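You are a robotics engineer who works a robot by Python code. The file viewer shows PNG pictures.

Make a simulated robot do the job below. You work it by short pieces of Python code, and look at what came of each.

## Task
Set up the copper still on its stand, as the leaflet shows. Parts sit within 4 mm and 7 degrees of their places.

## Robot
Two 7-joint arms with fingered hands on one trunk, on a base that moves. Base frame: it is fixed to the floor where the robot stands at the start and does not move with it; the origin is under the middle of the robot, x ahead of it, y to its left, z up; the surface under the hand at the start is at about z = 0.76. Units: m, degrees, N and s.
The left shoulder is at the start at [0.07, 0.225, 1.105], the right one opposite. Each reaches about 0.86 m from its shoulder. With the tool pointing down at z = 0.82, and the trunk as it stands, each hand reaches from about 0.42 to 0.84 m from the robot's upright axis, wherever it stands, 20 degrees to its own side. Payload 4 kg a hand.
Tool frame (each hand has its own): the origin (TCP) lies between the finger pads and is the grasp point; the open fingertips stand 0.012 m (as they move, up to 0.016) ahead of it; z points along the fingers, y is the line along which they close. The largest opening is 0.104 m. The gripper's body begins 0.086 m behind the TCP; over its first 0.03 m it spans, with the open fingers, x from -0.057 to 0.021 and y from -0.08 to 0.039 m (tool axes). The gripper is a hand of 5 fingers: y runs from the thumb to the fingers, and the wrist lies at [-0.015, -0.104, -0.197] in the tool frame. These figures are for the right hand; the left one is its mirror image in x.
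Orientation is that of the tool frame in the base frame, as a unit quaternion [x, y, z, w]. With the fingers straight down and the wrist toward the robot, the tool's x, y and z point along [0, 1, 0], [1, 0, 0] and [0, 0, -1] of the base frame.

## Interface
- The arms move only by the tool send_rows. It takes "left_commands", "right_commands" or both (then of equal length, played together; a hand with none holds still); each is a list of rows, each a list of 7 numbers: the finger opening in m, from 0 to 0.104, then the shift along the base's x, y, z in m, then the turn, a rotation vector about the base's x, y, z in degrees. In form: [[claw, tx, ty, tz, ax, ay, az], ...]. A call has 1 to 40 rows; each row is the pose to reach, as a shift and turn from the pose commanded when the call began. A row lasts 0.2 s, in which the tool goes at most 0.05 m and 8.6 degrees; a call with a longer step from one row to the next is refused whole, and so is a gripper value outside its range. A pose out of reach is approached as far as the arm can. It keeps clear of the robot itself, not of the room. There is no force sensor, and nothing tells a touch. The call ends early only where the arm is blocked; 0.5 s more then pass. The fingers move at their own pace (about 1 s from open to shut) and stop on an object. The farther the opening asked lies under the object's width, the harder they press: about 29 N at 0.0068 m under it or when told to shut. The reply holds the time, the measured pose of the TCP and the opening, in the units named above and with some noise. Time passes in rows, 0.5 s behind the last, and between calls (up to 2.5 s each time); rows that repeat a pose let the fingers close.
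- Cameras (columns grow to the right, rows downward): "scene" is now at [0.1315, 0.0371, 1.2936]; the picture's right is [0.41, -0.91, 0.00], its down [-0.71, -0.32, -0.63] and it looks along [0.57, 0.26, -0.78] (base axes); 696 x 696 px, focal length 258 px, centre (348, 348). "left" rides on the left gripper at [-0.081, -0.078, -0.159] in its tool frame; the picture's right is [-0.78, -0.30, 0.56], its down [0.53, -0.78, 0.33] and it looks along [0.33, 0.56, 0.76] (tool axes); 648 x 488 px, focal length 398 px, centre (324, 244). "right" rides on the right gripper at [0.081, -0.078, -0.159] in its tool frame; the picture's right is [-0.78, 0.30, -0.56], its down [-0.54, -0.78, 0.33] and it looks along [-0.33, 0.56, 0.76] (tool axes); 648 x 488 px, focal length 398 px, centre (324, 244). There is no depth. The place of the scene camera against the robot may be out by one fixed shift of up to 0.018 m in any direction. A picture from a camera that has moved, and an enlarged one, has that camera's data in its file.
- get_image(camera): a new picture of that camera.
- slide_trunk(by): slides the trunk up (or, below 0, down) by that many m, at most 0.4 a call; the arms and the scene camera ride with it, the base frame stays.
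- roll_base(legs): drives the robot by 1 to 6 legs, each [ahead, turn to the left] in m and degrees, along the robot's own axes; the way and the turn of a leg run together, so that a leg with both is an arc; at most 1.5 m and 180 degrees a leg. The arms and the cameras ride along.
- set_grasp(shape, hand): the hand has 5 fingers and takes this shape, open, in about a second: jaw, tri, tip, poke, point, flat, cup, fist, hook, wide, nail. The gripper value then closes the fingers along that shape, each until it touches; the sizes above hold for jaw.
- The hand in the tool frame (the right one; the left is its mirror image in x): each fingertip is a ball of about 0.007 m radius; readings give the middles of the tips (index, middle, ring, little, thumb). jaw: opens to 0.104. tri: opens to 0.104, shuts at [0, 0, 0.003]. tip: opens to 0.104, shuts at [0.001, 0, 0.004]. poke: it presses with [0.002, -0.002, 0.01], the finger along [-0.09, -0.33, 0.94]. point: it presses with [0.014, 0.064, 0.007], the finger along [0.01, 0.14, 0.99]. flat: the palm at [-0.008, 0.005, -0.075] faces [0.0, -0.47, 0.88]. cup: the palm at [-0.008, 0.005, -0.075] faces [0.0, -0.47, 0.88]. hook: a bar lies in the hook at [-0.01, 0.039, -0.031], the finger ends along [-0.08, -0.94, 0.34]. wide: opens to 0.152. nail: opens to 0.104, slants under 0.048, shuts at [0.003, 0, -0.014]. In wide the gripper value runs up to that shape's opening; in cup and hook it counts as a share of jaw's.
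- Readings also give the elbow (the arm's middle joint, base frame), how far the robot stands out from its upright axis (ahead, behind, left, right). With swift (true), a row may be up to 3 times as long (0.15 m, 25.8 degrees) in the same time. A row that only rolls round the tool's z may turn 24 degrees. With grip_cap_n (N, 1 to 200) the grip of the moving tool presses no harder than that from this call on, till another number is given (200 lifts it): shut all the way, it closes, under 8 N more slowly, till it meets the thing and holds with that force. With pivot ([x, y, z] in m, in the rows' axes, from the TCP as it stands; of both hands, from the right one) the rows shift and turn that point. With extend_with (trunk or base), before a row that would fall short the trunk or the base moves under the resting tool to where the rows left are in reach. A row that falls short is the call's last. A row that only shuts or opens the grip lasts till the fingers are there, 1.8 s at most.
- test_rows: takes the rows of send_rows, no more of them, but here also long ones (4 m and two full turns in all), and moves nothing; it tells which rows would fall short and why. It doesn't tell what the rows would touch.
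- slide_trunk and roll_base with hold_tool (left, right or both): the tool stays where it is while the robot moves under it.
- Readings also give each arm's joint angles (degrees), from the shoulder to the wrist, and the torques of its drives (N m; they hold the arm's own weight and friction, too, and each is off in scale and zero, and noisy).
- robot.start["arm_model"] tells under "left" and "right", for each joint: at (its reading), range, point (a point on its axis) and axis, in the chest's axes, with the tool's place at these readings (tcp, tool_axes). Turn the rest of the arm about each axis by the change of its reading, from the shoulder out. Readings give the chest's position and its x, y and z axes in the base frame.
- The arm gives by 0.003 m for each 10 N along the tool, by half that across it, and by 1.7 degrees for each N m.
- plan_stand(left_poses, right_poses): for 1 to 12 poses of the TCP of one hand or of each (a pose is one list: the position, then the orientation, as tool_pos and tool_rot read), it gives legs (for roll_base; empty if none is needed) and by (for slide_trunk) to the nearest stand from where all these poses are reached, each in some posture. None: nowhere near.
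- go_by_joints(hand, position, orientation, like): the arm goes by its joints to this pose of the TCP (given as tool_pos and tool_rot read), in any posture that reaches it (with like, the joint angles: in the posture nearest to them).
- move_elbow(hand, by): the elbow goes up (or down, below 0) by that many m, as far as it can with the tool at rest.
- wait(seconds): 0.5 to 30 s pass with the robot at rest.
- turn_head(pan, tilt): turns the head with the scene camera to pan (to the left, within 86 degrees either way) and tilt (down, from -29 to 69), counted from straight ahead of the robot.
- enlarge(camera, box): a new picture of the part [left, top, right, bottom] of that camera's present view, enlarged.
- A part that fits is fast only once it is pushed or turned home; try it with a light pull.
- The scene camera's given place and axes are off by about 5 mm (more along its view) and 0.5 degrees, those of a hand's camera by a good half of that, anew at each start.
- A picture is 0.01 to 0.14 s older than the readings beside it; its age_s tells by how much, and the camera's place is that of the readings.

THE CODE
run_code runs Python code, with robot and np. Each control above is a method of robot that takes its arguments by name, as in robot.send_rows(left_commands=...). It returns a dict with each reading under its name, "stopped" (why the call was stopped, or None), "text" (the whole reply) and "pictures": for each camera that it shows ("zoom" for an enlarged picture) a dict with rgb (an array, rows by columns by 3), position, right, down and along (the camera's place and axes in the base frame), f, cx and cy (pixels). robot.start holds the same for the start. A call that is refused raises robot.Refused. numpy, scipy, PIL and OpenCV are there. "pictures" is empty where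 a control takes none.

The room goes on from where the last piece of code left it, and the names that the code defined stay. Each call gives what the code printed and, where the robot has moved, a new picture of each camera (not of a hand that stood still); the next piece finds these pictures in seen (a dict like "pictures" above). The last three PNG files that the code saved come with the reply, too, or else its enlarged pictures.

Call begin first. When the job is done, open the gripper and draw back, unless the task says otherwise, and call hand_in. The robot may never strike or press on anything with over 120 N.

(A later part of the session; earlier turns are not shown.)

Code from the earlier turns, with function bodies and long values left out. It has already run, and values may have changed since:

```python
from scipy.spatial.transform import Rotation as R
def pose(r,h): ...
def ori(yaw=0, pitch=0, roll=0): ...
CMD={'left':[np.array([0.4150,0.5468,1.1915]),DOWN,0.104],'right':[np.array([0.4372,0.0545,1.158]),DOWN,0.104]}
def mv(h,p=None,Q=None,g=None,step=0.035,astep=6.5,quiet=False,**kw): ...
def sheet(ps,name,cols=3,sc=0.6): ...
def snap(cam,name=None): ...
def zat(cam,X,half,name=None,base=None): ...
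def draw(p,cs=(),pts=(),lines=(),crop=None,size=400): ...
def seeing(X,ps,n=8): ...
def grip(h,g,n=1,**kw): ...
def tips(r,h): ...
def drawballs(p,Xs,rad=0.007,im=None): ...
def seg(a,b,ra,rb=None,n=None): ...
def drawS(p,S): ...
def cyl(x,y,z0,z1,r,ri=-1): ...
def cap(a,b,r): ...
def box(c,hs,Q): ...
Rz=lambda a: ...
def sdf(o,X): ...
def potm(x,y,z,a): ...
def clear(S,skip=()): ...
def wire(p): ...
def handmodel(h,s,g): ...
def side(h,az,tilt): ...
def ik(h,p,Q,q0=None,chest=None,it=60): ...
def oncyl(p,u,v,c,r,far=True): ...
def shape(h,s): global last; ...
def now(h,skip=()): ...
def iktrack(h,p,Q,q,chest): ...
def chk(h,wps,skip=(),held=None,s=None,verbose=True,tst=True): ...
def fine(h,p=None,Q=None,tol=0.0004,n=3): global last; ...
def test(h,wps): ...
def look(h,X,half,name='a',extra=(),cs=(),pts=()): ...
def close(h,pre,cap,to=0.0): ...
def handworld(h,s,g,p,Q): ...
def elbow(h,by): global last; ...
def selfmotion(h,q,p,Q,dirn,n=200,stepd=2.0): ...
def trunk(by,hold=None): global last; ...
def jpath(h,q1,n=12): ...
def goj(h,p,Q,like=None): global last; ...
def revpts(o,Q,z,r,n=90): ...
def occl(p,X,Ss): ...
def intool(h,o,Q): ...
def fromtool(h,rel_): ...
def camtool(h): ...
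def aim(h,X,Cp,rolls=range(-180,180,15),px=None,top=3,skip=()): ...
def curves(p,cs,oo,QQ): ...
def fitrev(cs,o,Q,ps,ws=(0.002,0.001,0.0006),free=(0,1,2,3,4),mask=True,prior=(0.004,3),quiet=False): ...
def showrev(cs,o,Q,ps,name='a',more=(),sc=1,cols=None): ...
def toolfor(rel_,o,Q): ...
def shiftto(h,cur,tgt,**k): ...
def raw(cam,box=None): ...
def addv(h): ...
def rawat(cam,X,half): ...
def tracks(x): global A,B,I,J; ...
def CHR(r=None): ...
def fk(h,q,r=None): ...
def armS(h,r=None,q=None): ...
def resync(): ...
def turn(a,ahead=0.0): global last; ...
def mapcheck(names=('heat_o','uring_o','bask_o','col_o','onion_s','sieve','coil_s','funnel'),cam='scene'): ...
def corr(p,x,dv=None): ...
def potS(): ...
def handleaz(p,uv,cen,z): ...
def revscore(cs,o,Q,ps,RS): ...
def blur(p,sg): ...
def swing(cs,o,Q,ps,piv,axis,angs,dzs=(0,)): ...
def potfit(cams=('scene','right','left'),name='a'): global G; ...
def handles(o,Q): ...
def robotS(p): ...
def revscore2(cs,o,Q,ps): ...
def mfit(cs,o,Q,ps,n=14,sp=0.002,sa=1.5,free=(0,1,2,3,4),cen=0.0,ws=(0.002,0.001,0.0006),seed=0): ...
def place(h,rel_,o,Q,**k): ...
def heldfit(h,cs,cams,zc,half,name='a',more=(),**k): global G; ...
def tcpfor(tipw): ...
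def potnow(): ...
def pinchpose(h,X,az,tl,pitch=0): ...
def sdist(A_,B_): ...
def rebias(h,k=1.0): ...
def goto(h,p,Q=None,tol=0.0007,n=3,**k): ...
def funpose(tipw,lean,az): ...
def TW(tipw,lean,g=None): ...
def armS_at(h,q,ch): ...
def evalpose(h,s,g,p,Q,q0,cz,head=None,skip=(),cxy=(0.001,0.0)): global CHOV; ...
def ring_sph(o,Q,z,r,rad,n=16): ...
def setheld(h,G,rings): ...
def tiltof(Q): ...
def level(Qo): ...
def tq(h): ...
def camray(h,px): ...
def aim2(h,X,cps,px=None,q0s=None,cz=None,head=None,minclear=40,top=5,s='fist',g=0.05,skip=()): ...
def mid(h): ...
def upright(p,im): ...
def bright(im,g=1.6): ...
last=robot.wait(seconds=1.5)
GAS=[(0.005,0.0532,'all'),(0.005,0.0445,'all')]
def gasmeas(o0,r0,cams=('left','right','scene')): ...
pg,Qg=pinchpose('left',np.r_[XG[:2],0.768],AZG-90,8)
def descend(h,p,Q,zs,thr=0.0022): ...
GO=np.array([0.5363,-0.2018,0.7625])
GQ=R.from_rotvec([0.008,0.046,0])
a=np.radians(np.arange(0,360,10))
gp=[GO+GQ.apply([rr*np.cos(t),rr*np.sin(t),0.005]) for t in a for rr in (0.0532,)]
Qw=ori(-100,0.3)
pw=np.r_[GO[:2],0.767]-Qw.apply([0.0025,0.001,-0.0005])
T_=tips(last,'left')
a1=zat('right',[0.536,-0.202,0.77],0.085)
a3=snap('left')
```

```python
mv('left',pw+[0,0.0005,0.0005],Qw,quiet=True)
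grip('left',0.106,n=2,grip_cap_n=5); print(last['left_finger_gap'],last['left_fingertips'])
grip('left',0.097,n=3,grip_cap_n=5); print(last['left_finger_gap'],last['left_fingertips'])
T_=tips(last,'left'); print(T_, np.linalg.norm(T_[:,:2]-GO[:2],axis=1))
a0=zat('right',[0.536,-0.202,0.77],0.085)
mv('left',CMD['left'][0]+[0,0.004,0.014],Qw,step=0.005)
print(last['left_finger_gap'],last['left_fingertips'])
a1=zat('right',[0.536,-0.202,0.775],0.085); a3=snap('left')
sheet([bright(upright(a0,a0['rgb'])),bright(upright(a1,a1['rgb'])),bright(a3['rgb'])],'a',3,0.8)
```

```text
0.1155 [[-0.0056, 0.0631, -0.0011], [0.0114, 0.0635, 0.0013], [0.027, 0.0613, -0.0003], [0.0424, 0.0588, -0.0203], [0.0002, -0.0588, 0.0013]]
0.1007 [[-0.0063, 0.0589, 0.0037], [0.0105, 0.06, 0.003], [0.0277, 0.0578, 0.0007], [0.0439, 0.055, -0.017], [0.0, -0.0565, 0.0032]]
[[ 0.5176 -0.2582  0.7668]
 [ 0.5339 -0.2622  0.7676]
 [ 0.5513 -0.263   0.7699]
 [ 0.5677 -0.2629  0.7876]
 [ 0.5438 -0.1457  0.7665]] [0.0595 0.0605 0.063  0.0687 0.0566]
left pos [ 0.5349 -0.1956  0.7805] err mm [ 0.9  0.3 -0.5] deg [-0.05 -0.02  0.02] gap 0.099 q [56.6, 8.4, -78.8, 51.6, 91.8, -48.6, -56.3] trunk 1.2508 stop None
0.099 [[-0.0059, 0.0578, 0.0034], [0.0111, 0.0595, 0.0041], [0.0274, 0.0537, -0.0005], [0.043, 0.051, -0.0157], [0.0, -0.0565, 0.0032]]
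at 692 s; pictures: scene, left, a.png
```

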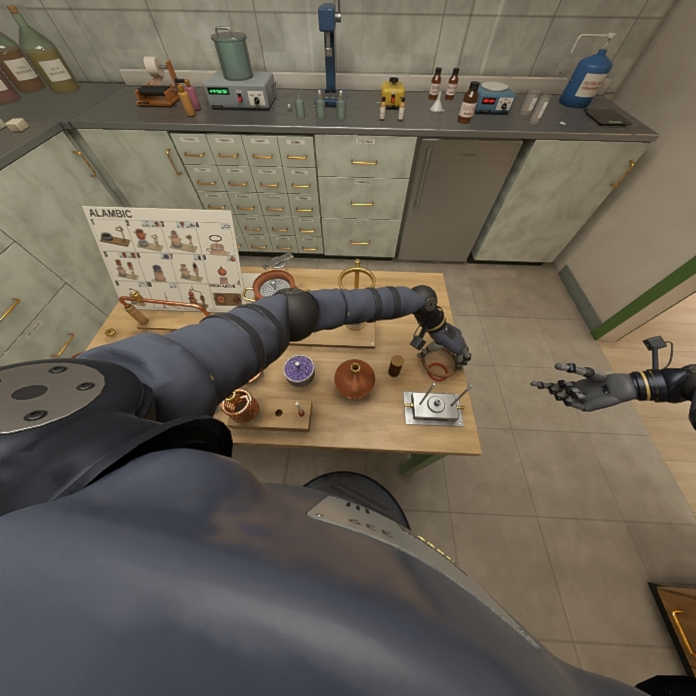

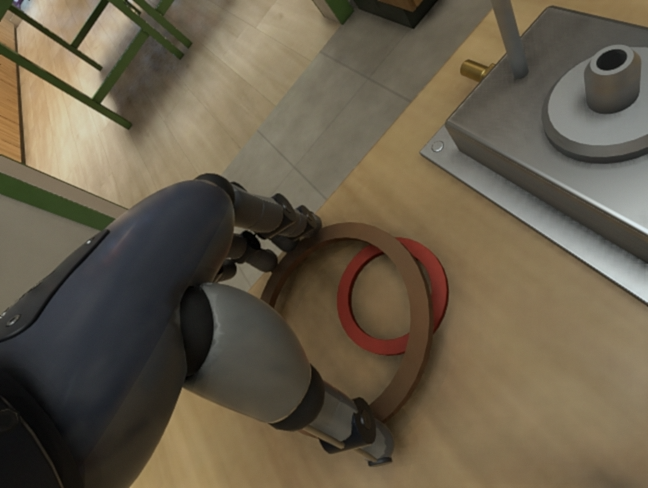

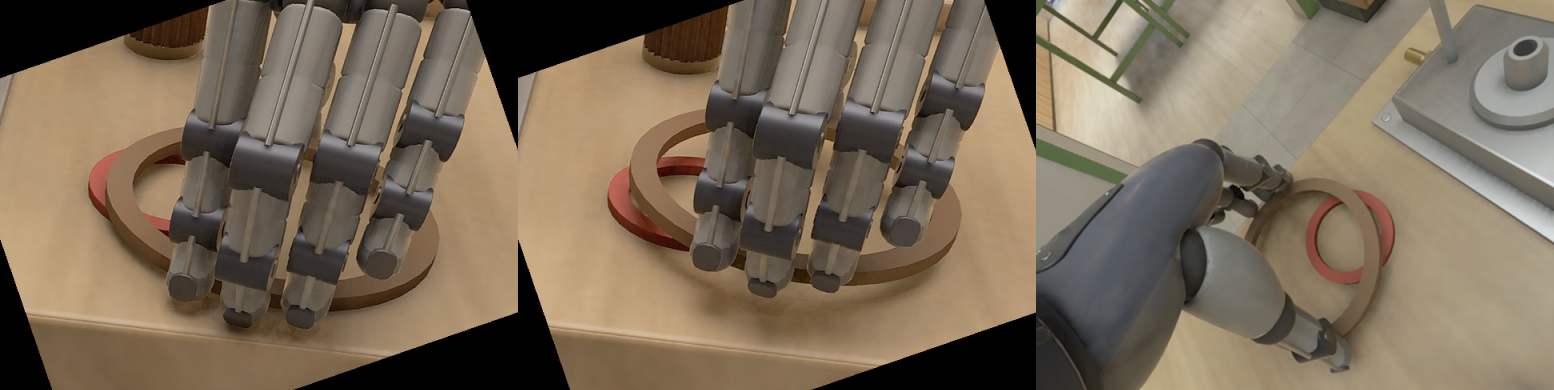

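```python
mv('left',CMD['left'][0]+[0.02,0.02,0.004],Qw,step=0.008)
G=intool('left',pose(last,'left')[0]+Qw.apply([0.002,0.001,0.0075]),GQ)
o,Qo=fromtool('left',G)
b1=zat('left',o,0.08)
last=robot.wait(seconds=6)
b2=zat('left',o,0.08)
print(last['left_finger_gap'],last['left_fingertips'])
d=np.abs(b1['rgb'].astype(int)-b2['rgb'].astype(int)).sum(2).clip(0,85)*3
sheet([bright(b1['rgb']),bright(b2['rgb']),np.dstack([d]*3).astype(np.uint8)],'b',3,0.8)
out=heldfit('left',GAS,['left','right','scene'],0.0,0.08,sp=0.002,sa=2,n=20)
o,Qo=fromtool('left',G); print(o,tiltof(Qo),G[0])
```

```text
left pos [ 0.5541 -0.1756  0.7856] err mm [0.1 0.3 0.6] deg [-0.06 -0.14  0.02] gap 0.099 q [57.9, 10.0, -79.1, 49.8, 95.6, -49.7, -60.2] trunk 1.2505 stop None
0.0958 [[-0.0058, 0.051, 0.0048], [0.0112, 0.0559, 0.0046], [0.0271, 0.0564, 0.0009], [0.043, 0.051, -0.0157], [0.0006, -0.0566, 0.0022]]
2.3 [ 0.5561 -0.1764  0.7755] axis [-0.0494 -0.0474]
2.18 [ 0.5554 -0.1728  0.7812] axis [-0.0458 -0.0678]
2.089 [ 0.5558 -0.1729  0.7789] axis [ 0.0336 -0.0156]
[ 0.5561 -0.1764  0.7755] [-2.8 -2.7] [0.0023 0.0004 0.0099]
at 699 s; pictures: scene, left, b.png, a.png
```

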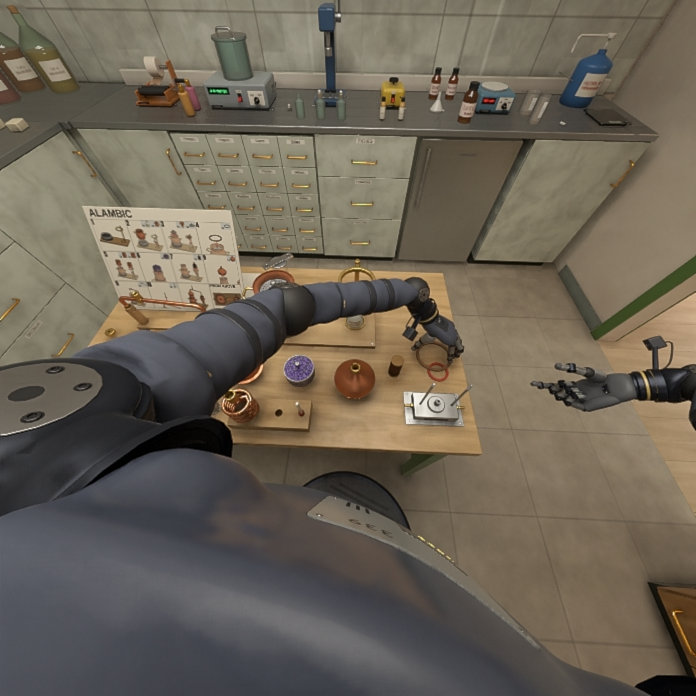

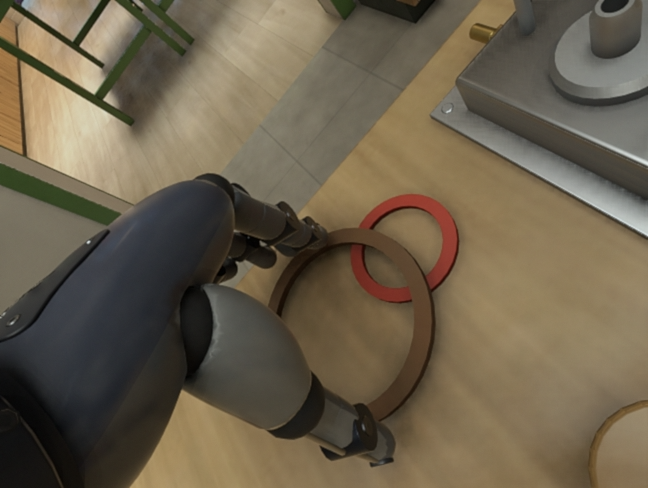

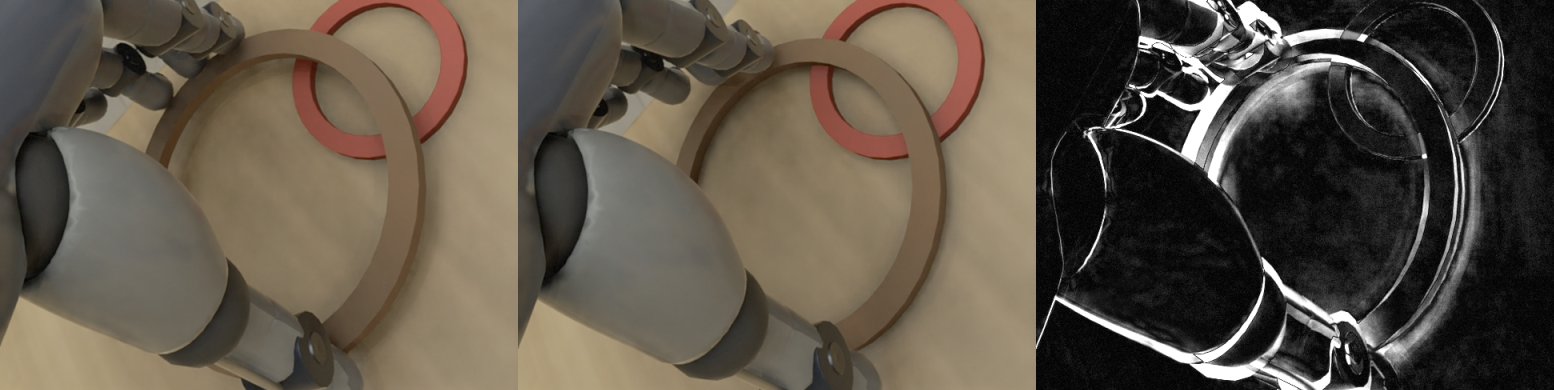

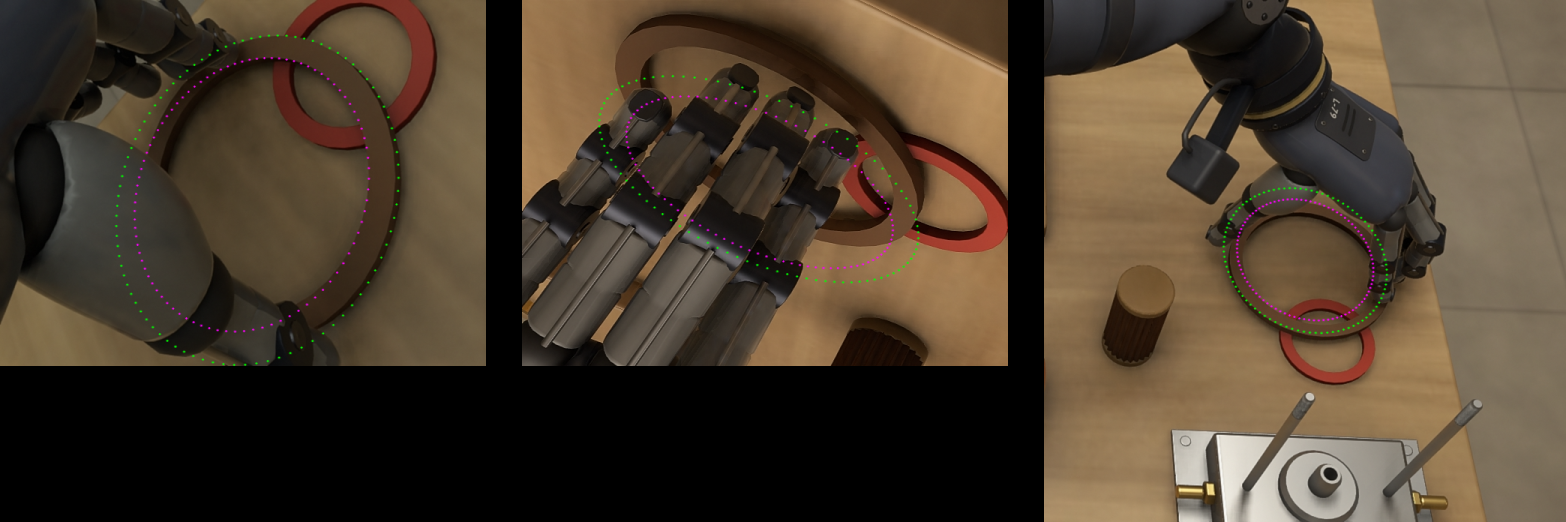

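```python
mv('left',[0.60,-0.15,0.86],ori(-80,0),step=0.02)
shape('left','tip'); grip('left',0.016)
Qi=R.from_rotvec([-0.017,0.04,0])
res=gasmeas(np.array([0.556,-0.177,0.7625]),np.array([0.506,-0.197,0.76]))
e1=snap('left'); e2=zat('scene',[0.58,-0.26,0.76],0.1)
xs=np.arange(0.46,0.72,0.02)
t=np.tan(np.radians(7.35))
sheet([draw(e1,[],pts=[[x,-0.272+t*(x-0.56),0.76] for x in xs]),draw(e2,[],pts=[[x,-0.272+t*(x-0.56),0.76] for x in xs])],'b',2,1)
```

```text
left pos [ 0.6    -0.1494  0.861 ] err mm [0.  0.6 1. ] deg [-0.12  0.1   0.21] gap 0.0958 q [64.4, 19.8, -80.4, 64.9, 84.3, -46.0, -27.3] trunk 1.2505 stop None
left [ 0.5572 -0.1812  0.7625] [ 0.5065 -0.1934  0.76  ]
right [ 0.5608 -0.1815  0.7625] [ 0.5095 -0.1925  0.76  ]
scene [ 0.5578 -0.1835  0.7625] [ 0.507  -0.1955  0.76  ]
at 704 s; pictures: scene, left, a.png, b.png
```

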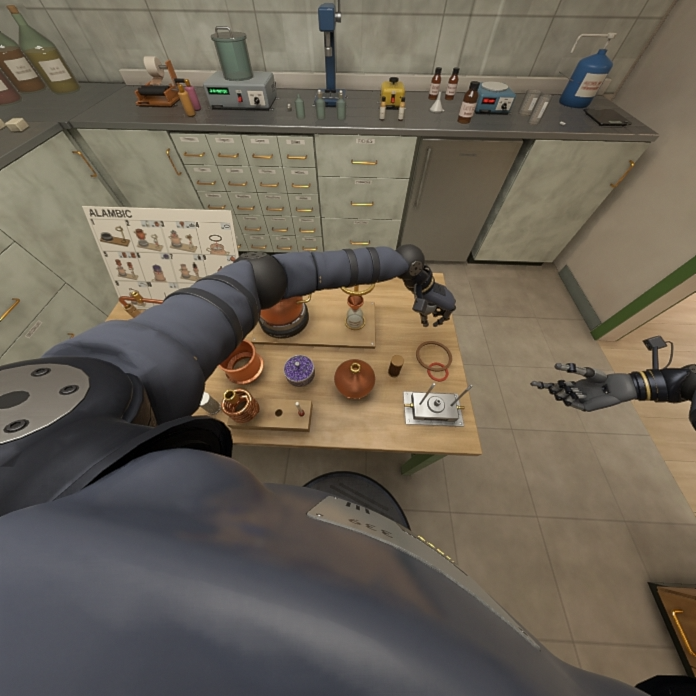

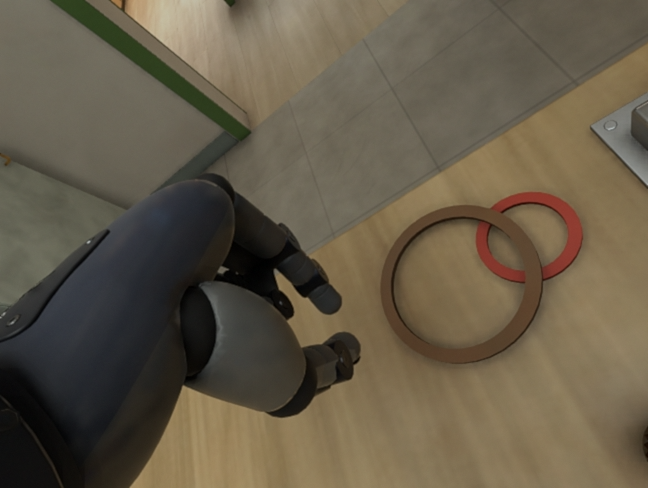

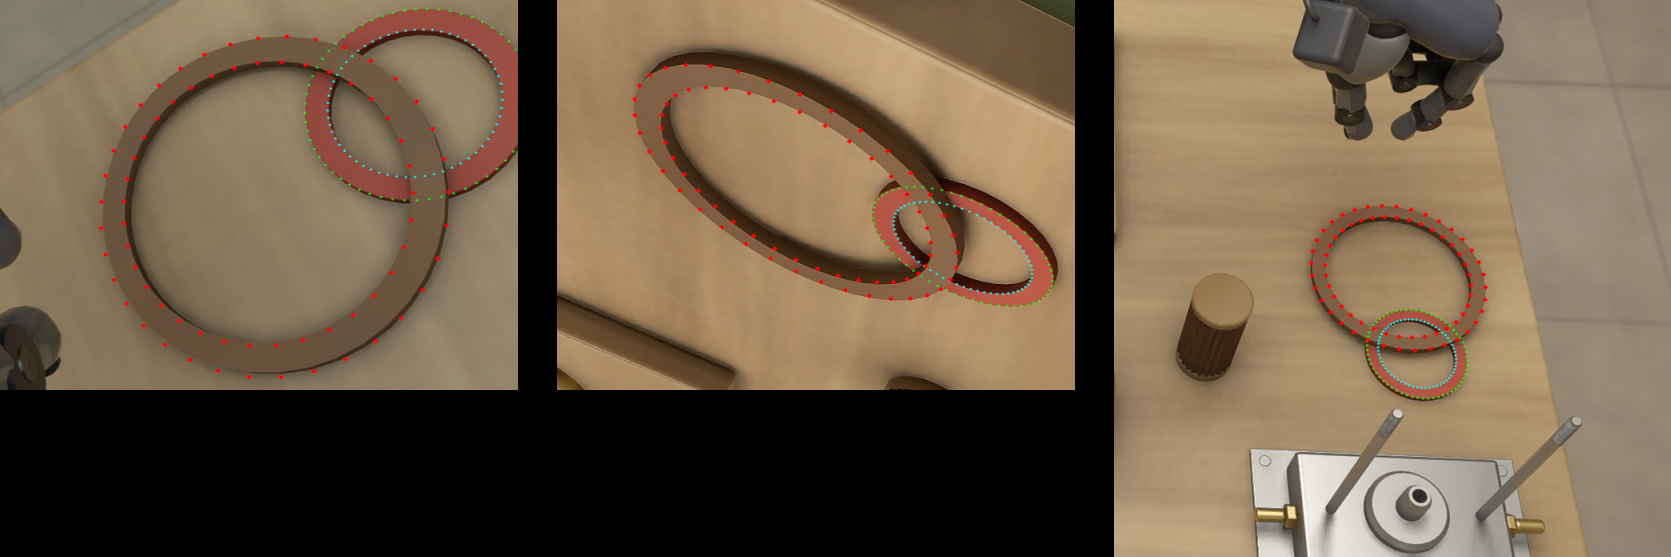

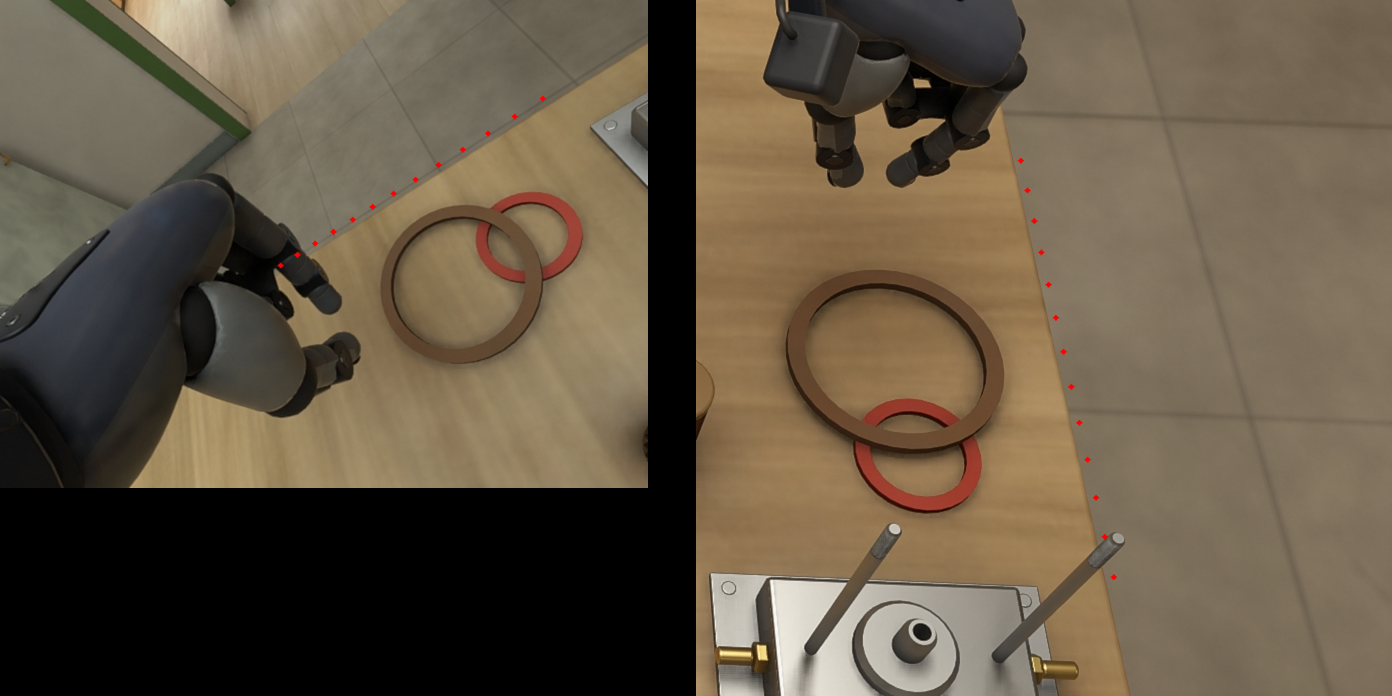

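```python
GO=np.array([0.5576,-0.1822,0.7625]); GQ=Qi
AZG=-72
XG=GO+GQ.apply([0.04885*np.cos(np.radians(AZG)),0.04885*np.sin(np.radians(AZG)),0.0025]); print(XG)
def edge_y(x): return -0.2695+0.129*(x-0.56)
XE=np.array([0.592,edge_y(0.592)-0.025,0.7625]); print(XE)
for tl in [0,8]:
    pg,Qg=pinchpose('left',np.r_[XG[:2],0.7685],AZG-90,tl,3); pe,Qe=pinchpose('left',XE,AZG-90,tl,3)
    print(Qg.apply([0,1,0]))
    chk('left',[(pg+[0,0,0.04],Qg,0.016),(pg,Qg,0.016),(pe+[0,0,0.006],Qe,0.016),(pe,Qe,0.016)],skip=['table'])
print(pose(last,'right')[0])
```

```text
[ 0.5728 -0.2286  0.7652]
[ 0.592  -0.2904  0.7625]
[ 0.3086 -0.9498  0.0523]
[ 0.573 -0.228  0.811] hand [(63, 'fixture'), (77, 'uring'), (103, 'brown')] arm [(71, 'uring')] held [] ik 0.0 [ 61   8 -84  57  72 -36 -11]
[ 0.573 -0.228  0.771] hand [(45, 'fixture'), (86, 'brown'), (103, 'uring')] arm [(75, 'uring')] held [] ik 0.0 [ 57   5 -84  48  75 -32 -19]
[ 0.592 -0.29   0.771] hand [(42, 'fixture'), (97, 'brown'), (116, 'uring')] arm [(82, 'fixture')] held [] ik 0.0083 [ 60 -21 -70   2  94 -33 -56]
[ 0.592 -0.29   0.765] hand [(47, 'fixture'), (125, 'brown'), (155, 'uring')] arm [(75, 'fixture')] held [] ik 0.0144 [ 60 -22 -69   2  95 -33 -59]
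left hand would fall short: row 3, 4 (row 3: the arm is stretched; short by 0.01 m and 0.0 degrees; the last pose is in reach with the trunk moved by -0.05 m; with extend_with the robot looks for a place from which the rows are in reach)
[ 0.3155 -0.9475  0.0518]
[ 0.573 -0.228  0.811] hand [(74, 'uring'), (86, 'fixture'), (103, 'brown')] arm [(65, 'uring')] held [] ik 0.0 [ 59   7 -79  49  86 -39 -24]
[ 0.573 -0.228  0.771] hand [(67, 'fixture'), (86, 'uring'), (92, 'brown')] arm [(62, 'uring')] held [] ik 0.0 [ 56   2 -77  39  89 -38 -34]
[ 0.592 -0.29   0.771] hand [(69, 'fixture'), (100, 'uring'), (103, 'brown')] arm [(75, 'uring')] held [] ik 0.0606 [ 55  -7 -77  31  90 -35 -36]
[ 0.592 -0.29   0.765] hand [(71, 'fixture'), (131, 'brown'), (142, 'uring')] arm [(75, 'fixture')] held [] ik 0.0617 [ 58 -19 -68   3 102 -40 -60]
left hand would fall short: row 3, 4 (row 3: the arm is stretched; short by 0.029 m and 0.0 degrees; the last pose is in reach with the trunk moved by -0.1 m; with extend_with the robot looks for a place from which the rows are in reach)
[ 0.463  -0.403   0.8948]
at 704 s; pictures: scene
```

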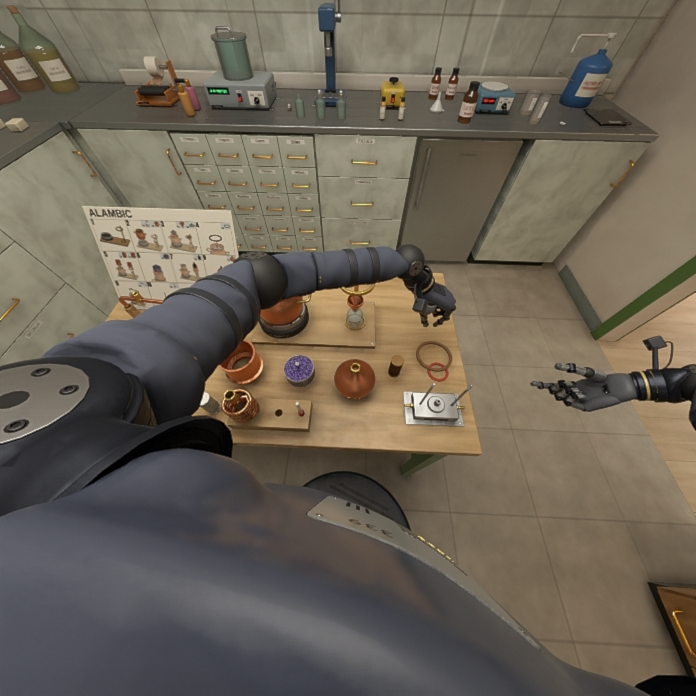

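```python
mv('left',[0.60,-0.13,0.90],ori(-70,0),quiet=True)
turn(-12)
print(last['robot x, y, heading'],last['chest position']); now('left'); now('right')
A=aim2('right',XE,[[0.33,-0.45,0.84],[0.36,-0.5,0.85],[0.40,-0.55,0.86],[0.3,-0.42,0.86]],top=6,minclear=50)
```

```text
None
[-0.0024, -0.0008, -27.2] [0.0006, 0.0002, 1.2507] [[0.8882, -0.4594, -0.0003], [0.4594, 0.8882, -0.0002], [0.0003, 0.0001, 1.0]]
[-0.0024, -0.0008, -27.2] [0.0006, 0.0002, 1.2507]
left hand [(129, 'table'), (135, 'fixture'), (164, 'brown'), (178, 'uring')] arm [(131, 'uring'), (191, 'pot')] elbow [0.4773, 0.1497, 1.1413]
right hand [(185, 'table'), (215, 'fixture'), (407, 'brown'), (463, 'onion')] arm [(352, 'table'), (385, 'fixture')] elbow [0.0544, -0.5057, 1.0883]
127 [ 0.4  -0.55  0.86] [ 0.434 -0.374  0.784] [ 27.  20. -22.  44.  99. -69.  52.] 42 [(59, 'table'), (102, 'fixture')] [(175, 'table')] [ 0.05 -0.4   0.98]
137 [ 0.4  -0.55  0.86] [ 0.445 -0.362  0.838] [ 27.  28. -31.  62. 104. -70. 106.] 45 [(53, 'table'), (81, 'fixture')] [(200, 'table')] [ 0.03 -0.43  0.99]
142 [ 0.4  -0.55  0.86] [ 0.461 -0.365  0.861] [ 32.  29. -36.  62. 109. -71. 128.] 44 [(72, 'table'), (86, 'fixture')] [(219, 'table')] [ 0.04 -0.44  1.01]
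143 [ 0.4  -0.55  0.86] [ 0.482 -0.374  0.878] [ 38.  29. -42.  58. 116. -74. 146.] 26 [(96, 'table'), (100, 'fixture')] [(239, 'table')] [ 0.06 -0.45  1.03]
185 [ 0.36 -0.5   0.85] [ 0.462 -0.334  0.861] [ 26.  35. -44.  78. 114. -50. 143.] 29 [(54, 'fixture'), (56, 'table')] [(180, 'table')] [-0.   -0.45  1.01]
188 [ 0.4  -0.55  0.86] [ 0.44  -0.388  0.76 ] [ 38.  14. -15.  18.  96. -72.  16.] 16 [(68, 'table'), (110, 'fixture')] [(171, 'table')] [ 0.11 -0.4   1.01]
at 708 s; pictures: scene, right, left
```

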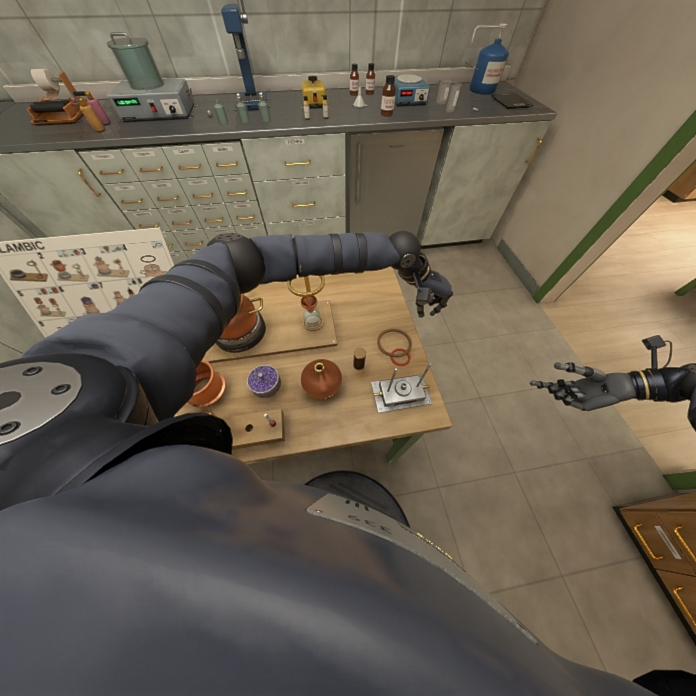

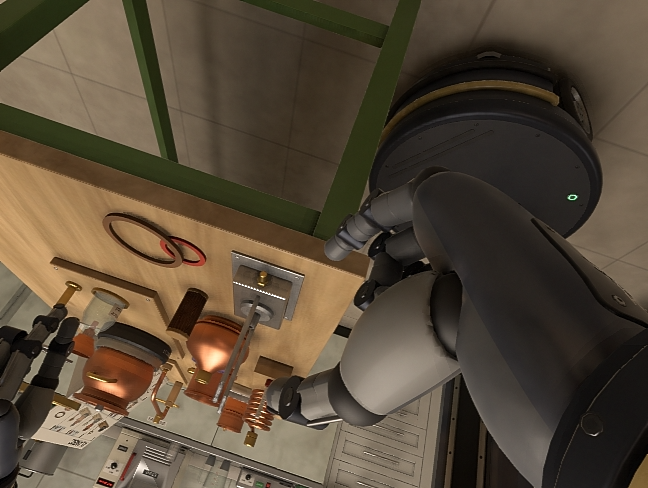

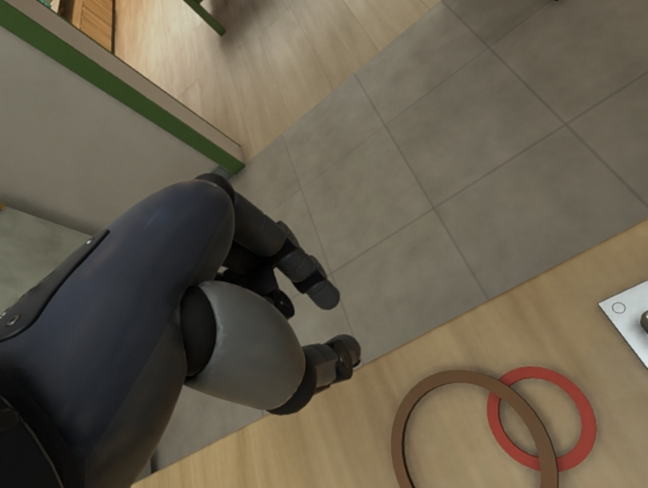

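```python
A=aim2('right',XE,[[0.33,-0.57,0.83],[0.30,-0.54,0.84],[0.36,-0.6,0.83]],top=4,minclear=70)
_,cp,pr,Qr,qr=A[0][:5]
print(jpath('right',qr))
goj('right',pr,Qr,list(qr))
pg,Qg=pinchpose('left',np.r_[XG[:2],0.7685],AZG-90,0,3); pe,Qe=pinchpose('left',XE,AZG-90,0,3)
chk('left',[(pg+[0,0,0.04],Qg,0.016),(pg,Qg,0.016),(pe+[0,0,0.006],Qe,0.016),(pe,Qe,0.016)],skip=['table'])
```

```text
94 [ 0.36 -0.6   0.83] [ 0.4   -0.411  0.804] [ 26.  24. -18.  43. 105. -80.  70.] 35 [(82, 'table'), (129, 'fixture')] [(214, 'table')] [ 0.03 -0.42  0.99]
112 [ 0.36 -0.6   0.83] [ 0.408 -0.411  0.831] [ 25.  27. -22.  51. 108. -81.  96.] 34 [(86, 'table'), (124, 'fixture')] [(227, 'table')] [ 0.02 -0.43  0.99]
121 [ 0.36 -0.6   0.83] [ 0.423 -0.417  0.855] [ 29.  29. -26.  52. 112. -83. 118.] 32 [(99, 'table'), (128, 'fixture')] [(242, 'table')] [ 0.03 -0.44  1.  ]
127 [ 0.36 -0.6   0.83] [ 0.443 -0.429  0.872] [ 35.  29. -30.  47. 117. -86. 138.] 29 [(121, 'table'), (140, 'fixture')] [(256, 'table')] [ 0.05 -0.45  1.02]
((80, 'table'), (214, 'table'))
right pos [ 0.4003 -0.4106  0.8039] err mm [ 0.8  0.5 -0.3] deg [-0.03 -0.21  0.13] gap 0.0714 q [25.9, 24.1, -18.5, 42.9, 104.9, -80.1, 69.3] trunk 1.2507 stop None
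right hand [(80, 'table'), (126, 'fixture'), (312, 'brown'), (371, 'onion')] arm [(213, 'table'), (270, 'fixture')] elbow [0.0323, -0.4164, 0.9834]
[ 0.573 -0.228  0.811] hand [(63, 'fixture'), (111, 'uring'), (114, 'brown')] arm [(72, 'uring')] held [] ik 0.0 [ 59  27 -85  73  62 -34   6]
[ 0.573 -0.228  0.771] hand [(45, 'fixture'), (86, 'brown'), (103, 'uring')] arm [(58, 'uring')] held [] ik 0.0 [ 56  24 -86  66  64 -29   1]
[ 0.592 -0.29   0.771] hand [(42, 'fixture'), (97, 'brown'), (116, 'uring')] arm [(64, 'uring')] held [] ik 0.0 [ 59  11 -84  46  76 -29 -13]
[ 0.592 -0.29   0.765] hand [(47, 'fixture'), (125, 'brown'), (155, 'uring')] arm [(90, 'uring')] held [] ik 0.0 [ 58  10 -83  44  77 -29 -14]
every row is in reach
at 710 s; pictures: scene, right
```

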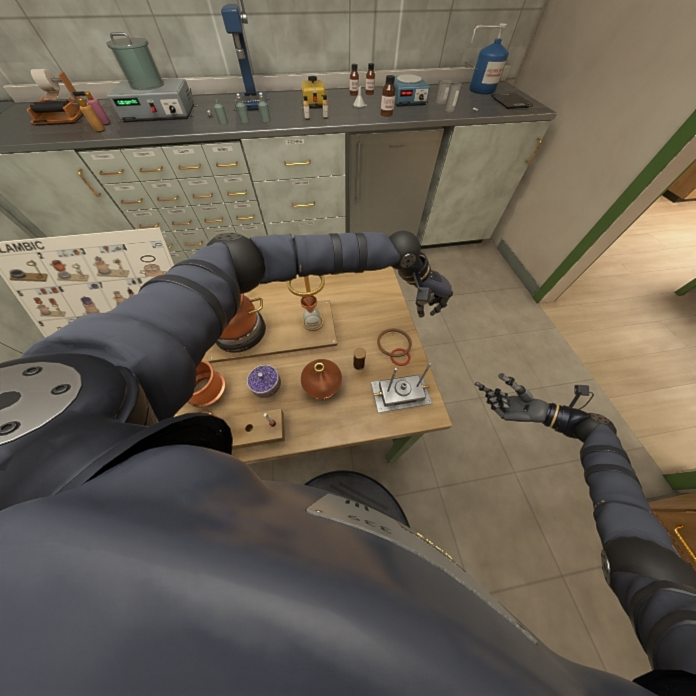

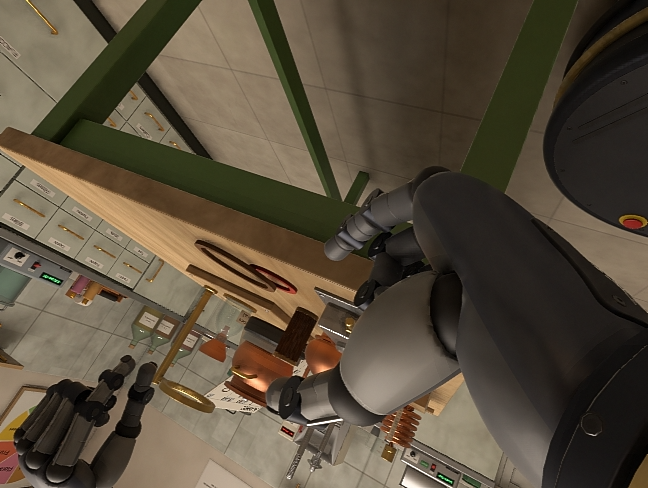

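```python
mv('left',pg+[0,0,0.04],Qg,g=0.016,quiet=True)
goto('left',pg+[0,0,0.010],Qg,step=0.012)
a3=zat('left',XG+[0,0.01,0.004],0.06)
r_=mfit(GAS,GO,GQ,[a3],free=(0,1))
T_=tips(last,'left')[[0,4]]; print(T_,np.linalg.norm(T_[:,:2]-r_[0][:2],axis=1))
a=np.radians(np.arange(0,360,10)); gp=[r_[0]+GQ.apply([rr*np.cos(t),rr*np.sin(t),0.005]) for t in a for rr in (0.0532,0.0445)]
a1=zat('right',XG+[0,0,0.004],0.04)
sheet([bright(upright(a1,a1['rgb'])),bright(draw(a3,[],pts=list(T_)+gp))],'a',2,1)
```

```text
left pos [ 0.5731 -0.2284  0.7824] err mm [0.3 0.1 0.9] deg [ 0.1   0.02 -0.17] gap 0.0142 q [56.9, 25.1, -84.8, 68.0, 63.8, -30.9, 1.7] trunk 1.2511 stop None
3.336 [ 0.5561 -0.1824  0.7625] axis [0.04  0.017]
3.336 [ 0.5561 -0.1824  0.7625] axis [0.04  0.017]
3.336 [ 0.5561 -0.1824  0.7625] axis [0.04  0.017]
[[ 0.5774 -0.2424  0.7794]
 [ 0.5679 -0.2134  0.7795]] [0.0637 0.0332]
at 714 s; pictures: scene, left, a.png
```

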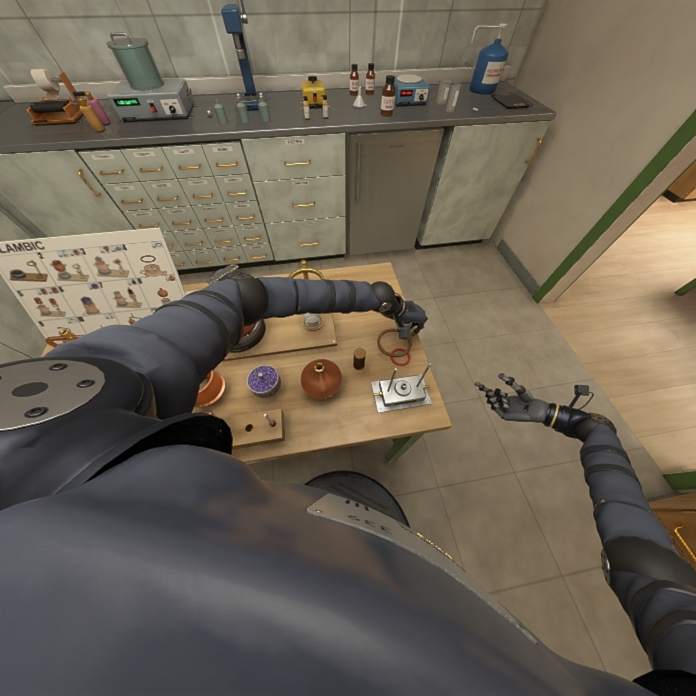

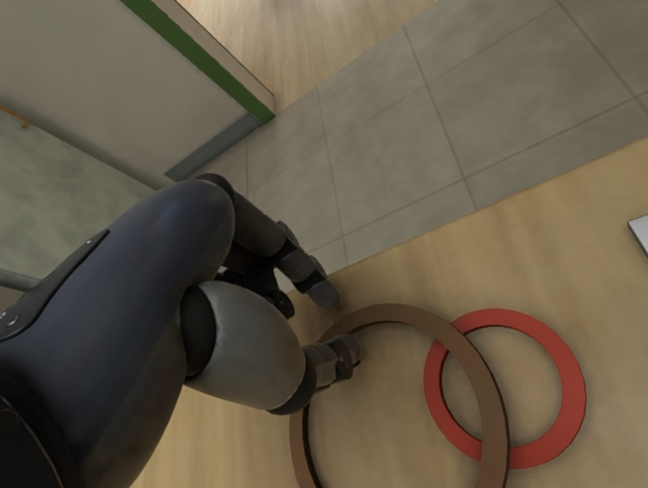

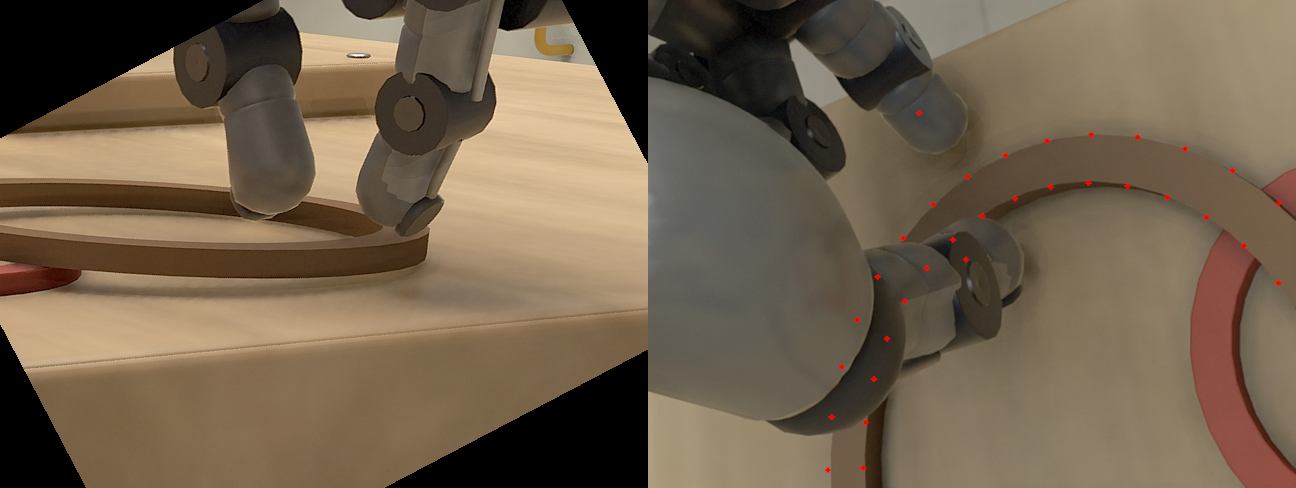

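```python
zc=descend('left',pg,Qg,[0.004,0.001,-0.001,-0.003],thr=0.0018)
zt=pose(last,'left')[0][2]; print('tcp z at touch',zt)
pA=np.r_[pg[:2],zt+0.0002]
mv('left',pA,Qg,quiet=True)
dvec=np.r_[pe[:2]-pg[:2],0]; print(dvec)
mv('left',pA+dvec*0.6,Qg,step=0.005)
print(mid('left'))
Xm=mid('left')
a3=zat('left',Xm+[-0.01,0.03,0],0.085); a1=zat('right',Xm,0.05)
sheet([bright(upright(a1,a1['rgb'])),bright(draw(a3,[]))],'a',2,1)
```

```text
dz 0.004 err [1.1 0.2 2.4] tq [16.   0.5  7.6  2.2  0.   1.1 -0. ] mid [ 0.5734 -0.2278  0.775 ]
tcp z at touch 0.7779
[ 0.0192 -0.0618  0.    ]
left pos [ 0.5833 -0.2651  0.7805] err mm [-1.   0.4  2.4] deg [ 0.1   0.02 -0.17] gap 0.0141 q [58.0, 17.7, -83.8, 57.4, 69.1, -30.9, -4.8] trunk 1.2511 stop None
[ 0.5828 -0.2646  0.7776]
at 718 s; pictures: scene, left, a.png
```

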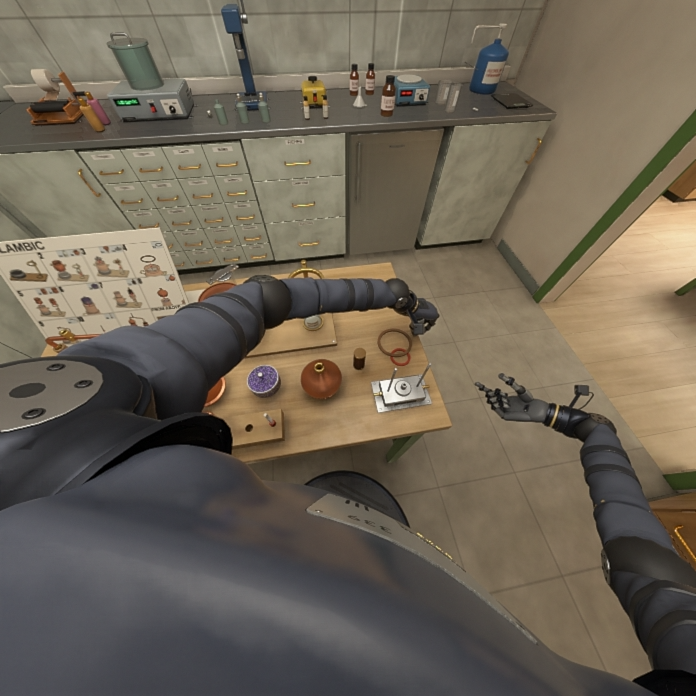

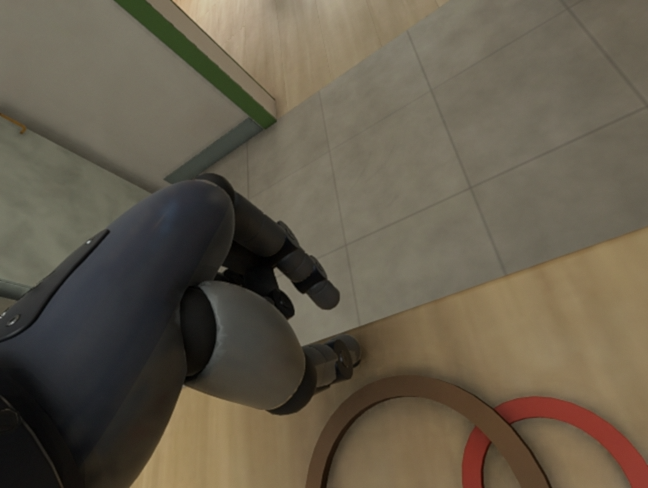

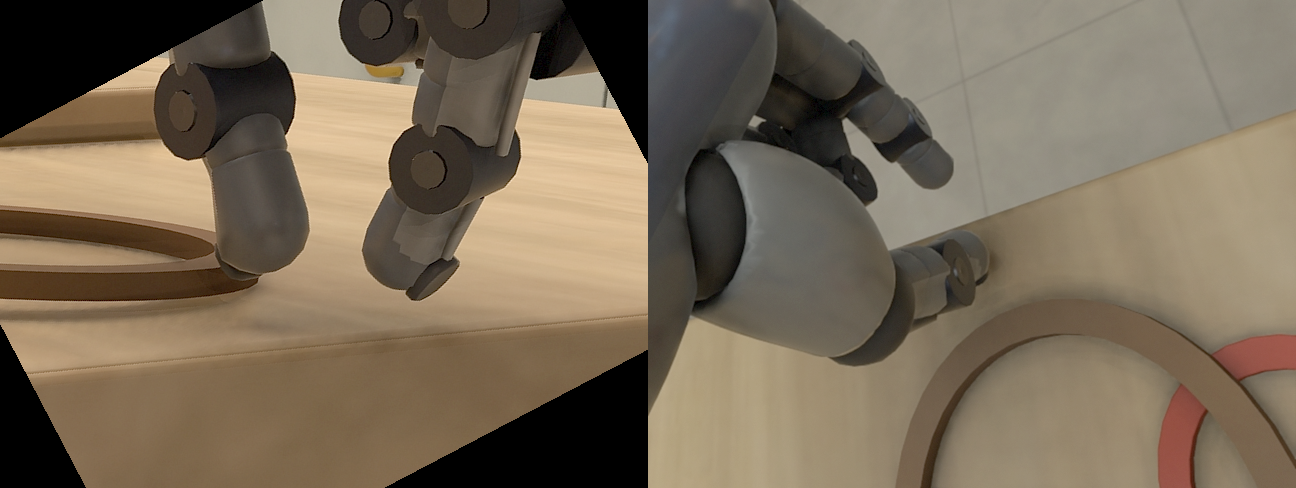

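```python
mv('left',CMD['left'][0]+[0,0,0.004],Qg,quiet=True)
goto('left',pg+[-0.0005,0,0.010],Qg,step=0.01)
zc=descend('left',pg+[-0.0005,0,0],Qg,[0.003,0.0,-0.002,-0.0035],thr=0.0045)
a3=zat('left',XG+[0,0.01,0.004],0.06); a1=zat('right',XG+[0,0,0.004],0.04)
sheet([bright(upright(a1,a1['rgb'])),bright(draw(a3,[]))],'a',2,1)
```

```text
left pos [ 0.5716 -0.2294  0.7817] err mm [-0.7 -0.9  0.2] deg [ 0.08  0.14 -0.17] gap 0.0141 q [57.0, 25.1, -85.3, 68.1, 63.6, -30.6, 2.3] trunk 1.2509 stop None
dz 0.003 err [-0.9 -1.7 -0.6] tq [15.8  2.   7.6  2.4  0.   1.1 -0. ] mid [ 0.5709 -0.2297  0.771 ]
dz 0.0 err [ 0.5 -1.3  2.7] tq [14.7  0.2  6.4  1.6 -0.   0.8 -0. ] mid [ 0.5723 -0.2293  0.7713]
dz -0.002 err [ 0.6 -1.   4.6] tq [12.9  0.5  5.3  1.2 -0.1  0.6 -0.1] mid [ 0.5724 -0.229   0.7712]
at 724 s; pictures: scene, left, a.png
```

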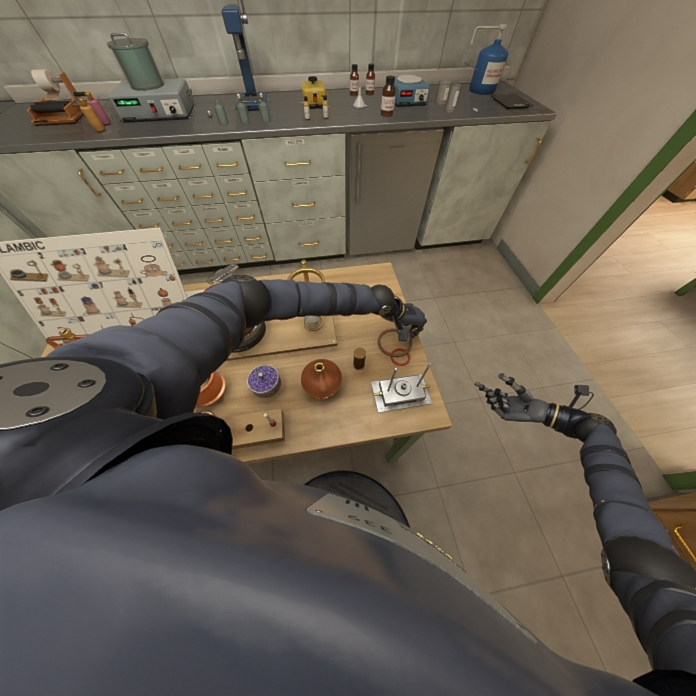

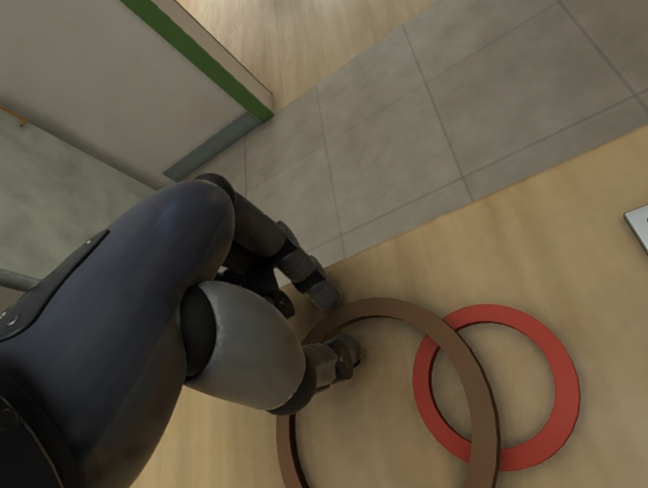

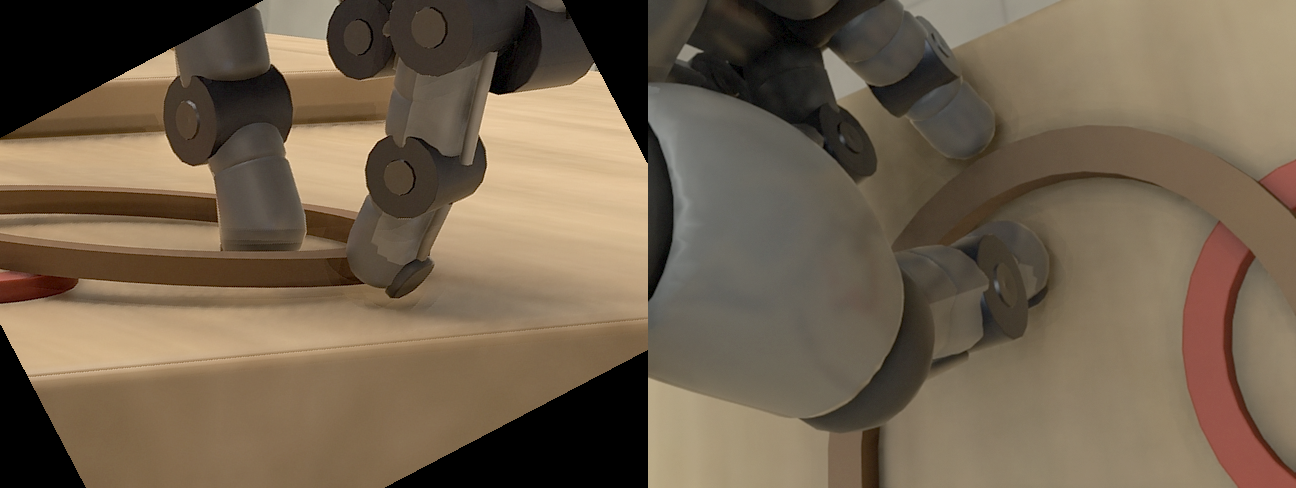

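```python
zt=pose(last,'left')[0][2]; print(zt)
pA=np.r_[pg[:2],zt-0.0012]
mv('left',pA,Qg,quiet=True)
mv('left',pA+dvec*0.6,Qg,step=0.005)
Xm=mid('left'); print(Xm,np.round(tq('left'),1))
a3=zat('left',Xm+[-0.01,0.03,0],0.085); a1=zat('right',Xm,0.05)
sheet([bright(upright(a1,a1['rgb'])),bright(draw(a3,[]))],'a',2,1)
```

```text
0.7741
left pos [ 0.5842 -0.2659  0.7725] err mm [-0.1 -0.4 -0.4] deg [ 0.21  0.04 -0.28] gap 0.015 q [57.6, 16.9, -84.2, 55.8, 69.9, -30.0, -6.0] trunk 1.2499 stop None
[ 0.5844 -0.2663  0.7694] [16.6  0.1  6.8  2.4 -0.   1.1  0. ]
at 727 s; pictures: scene, left, a.png
```

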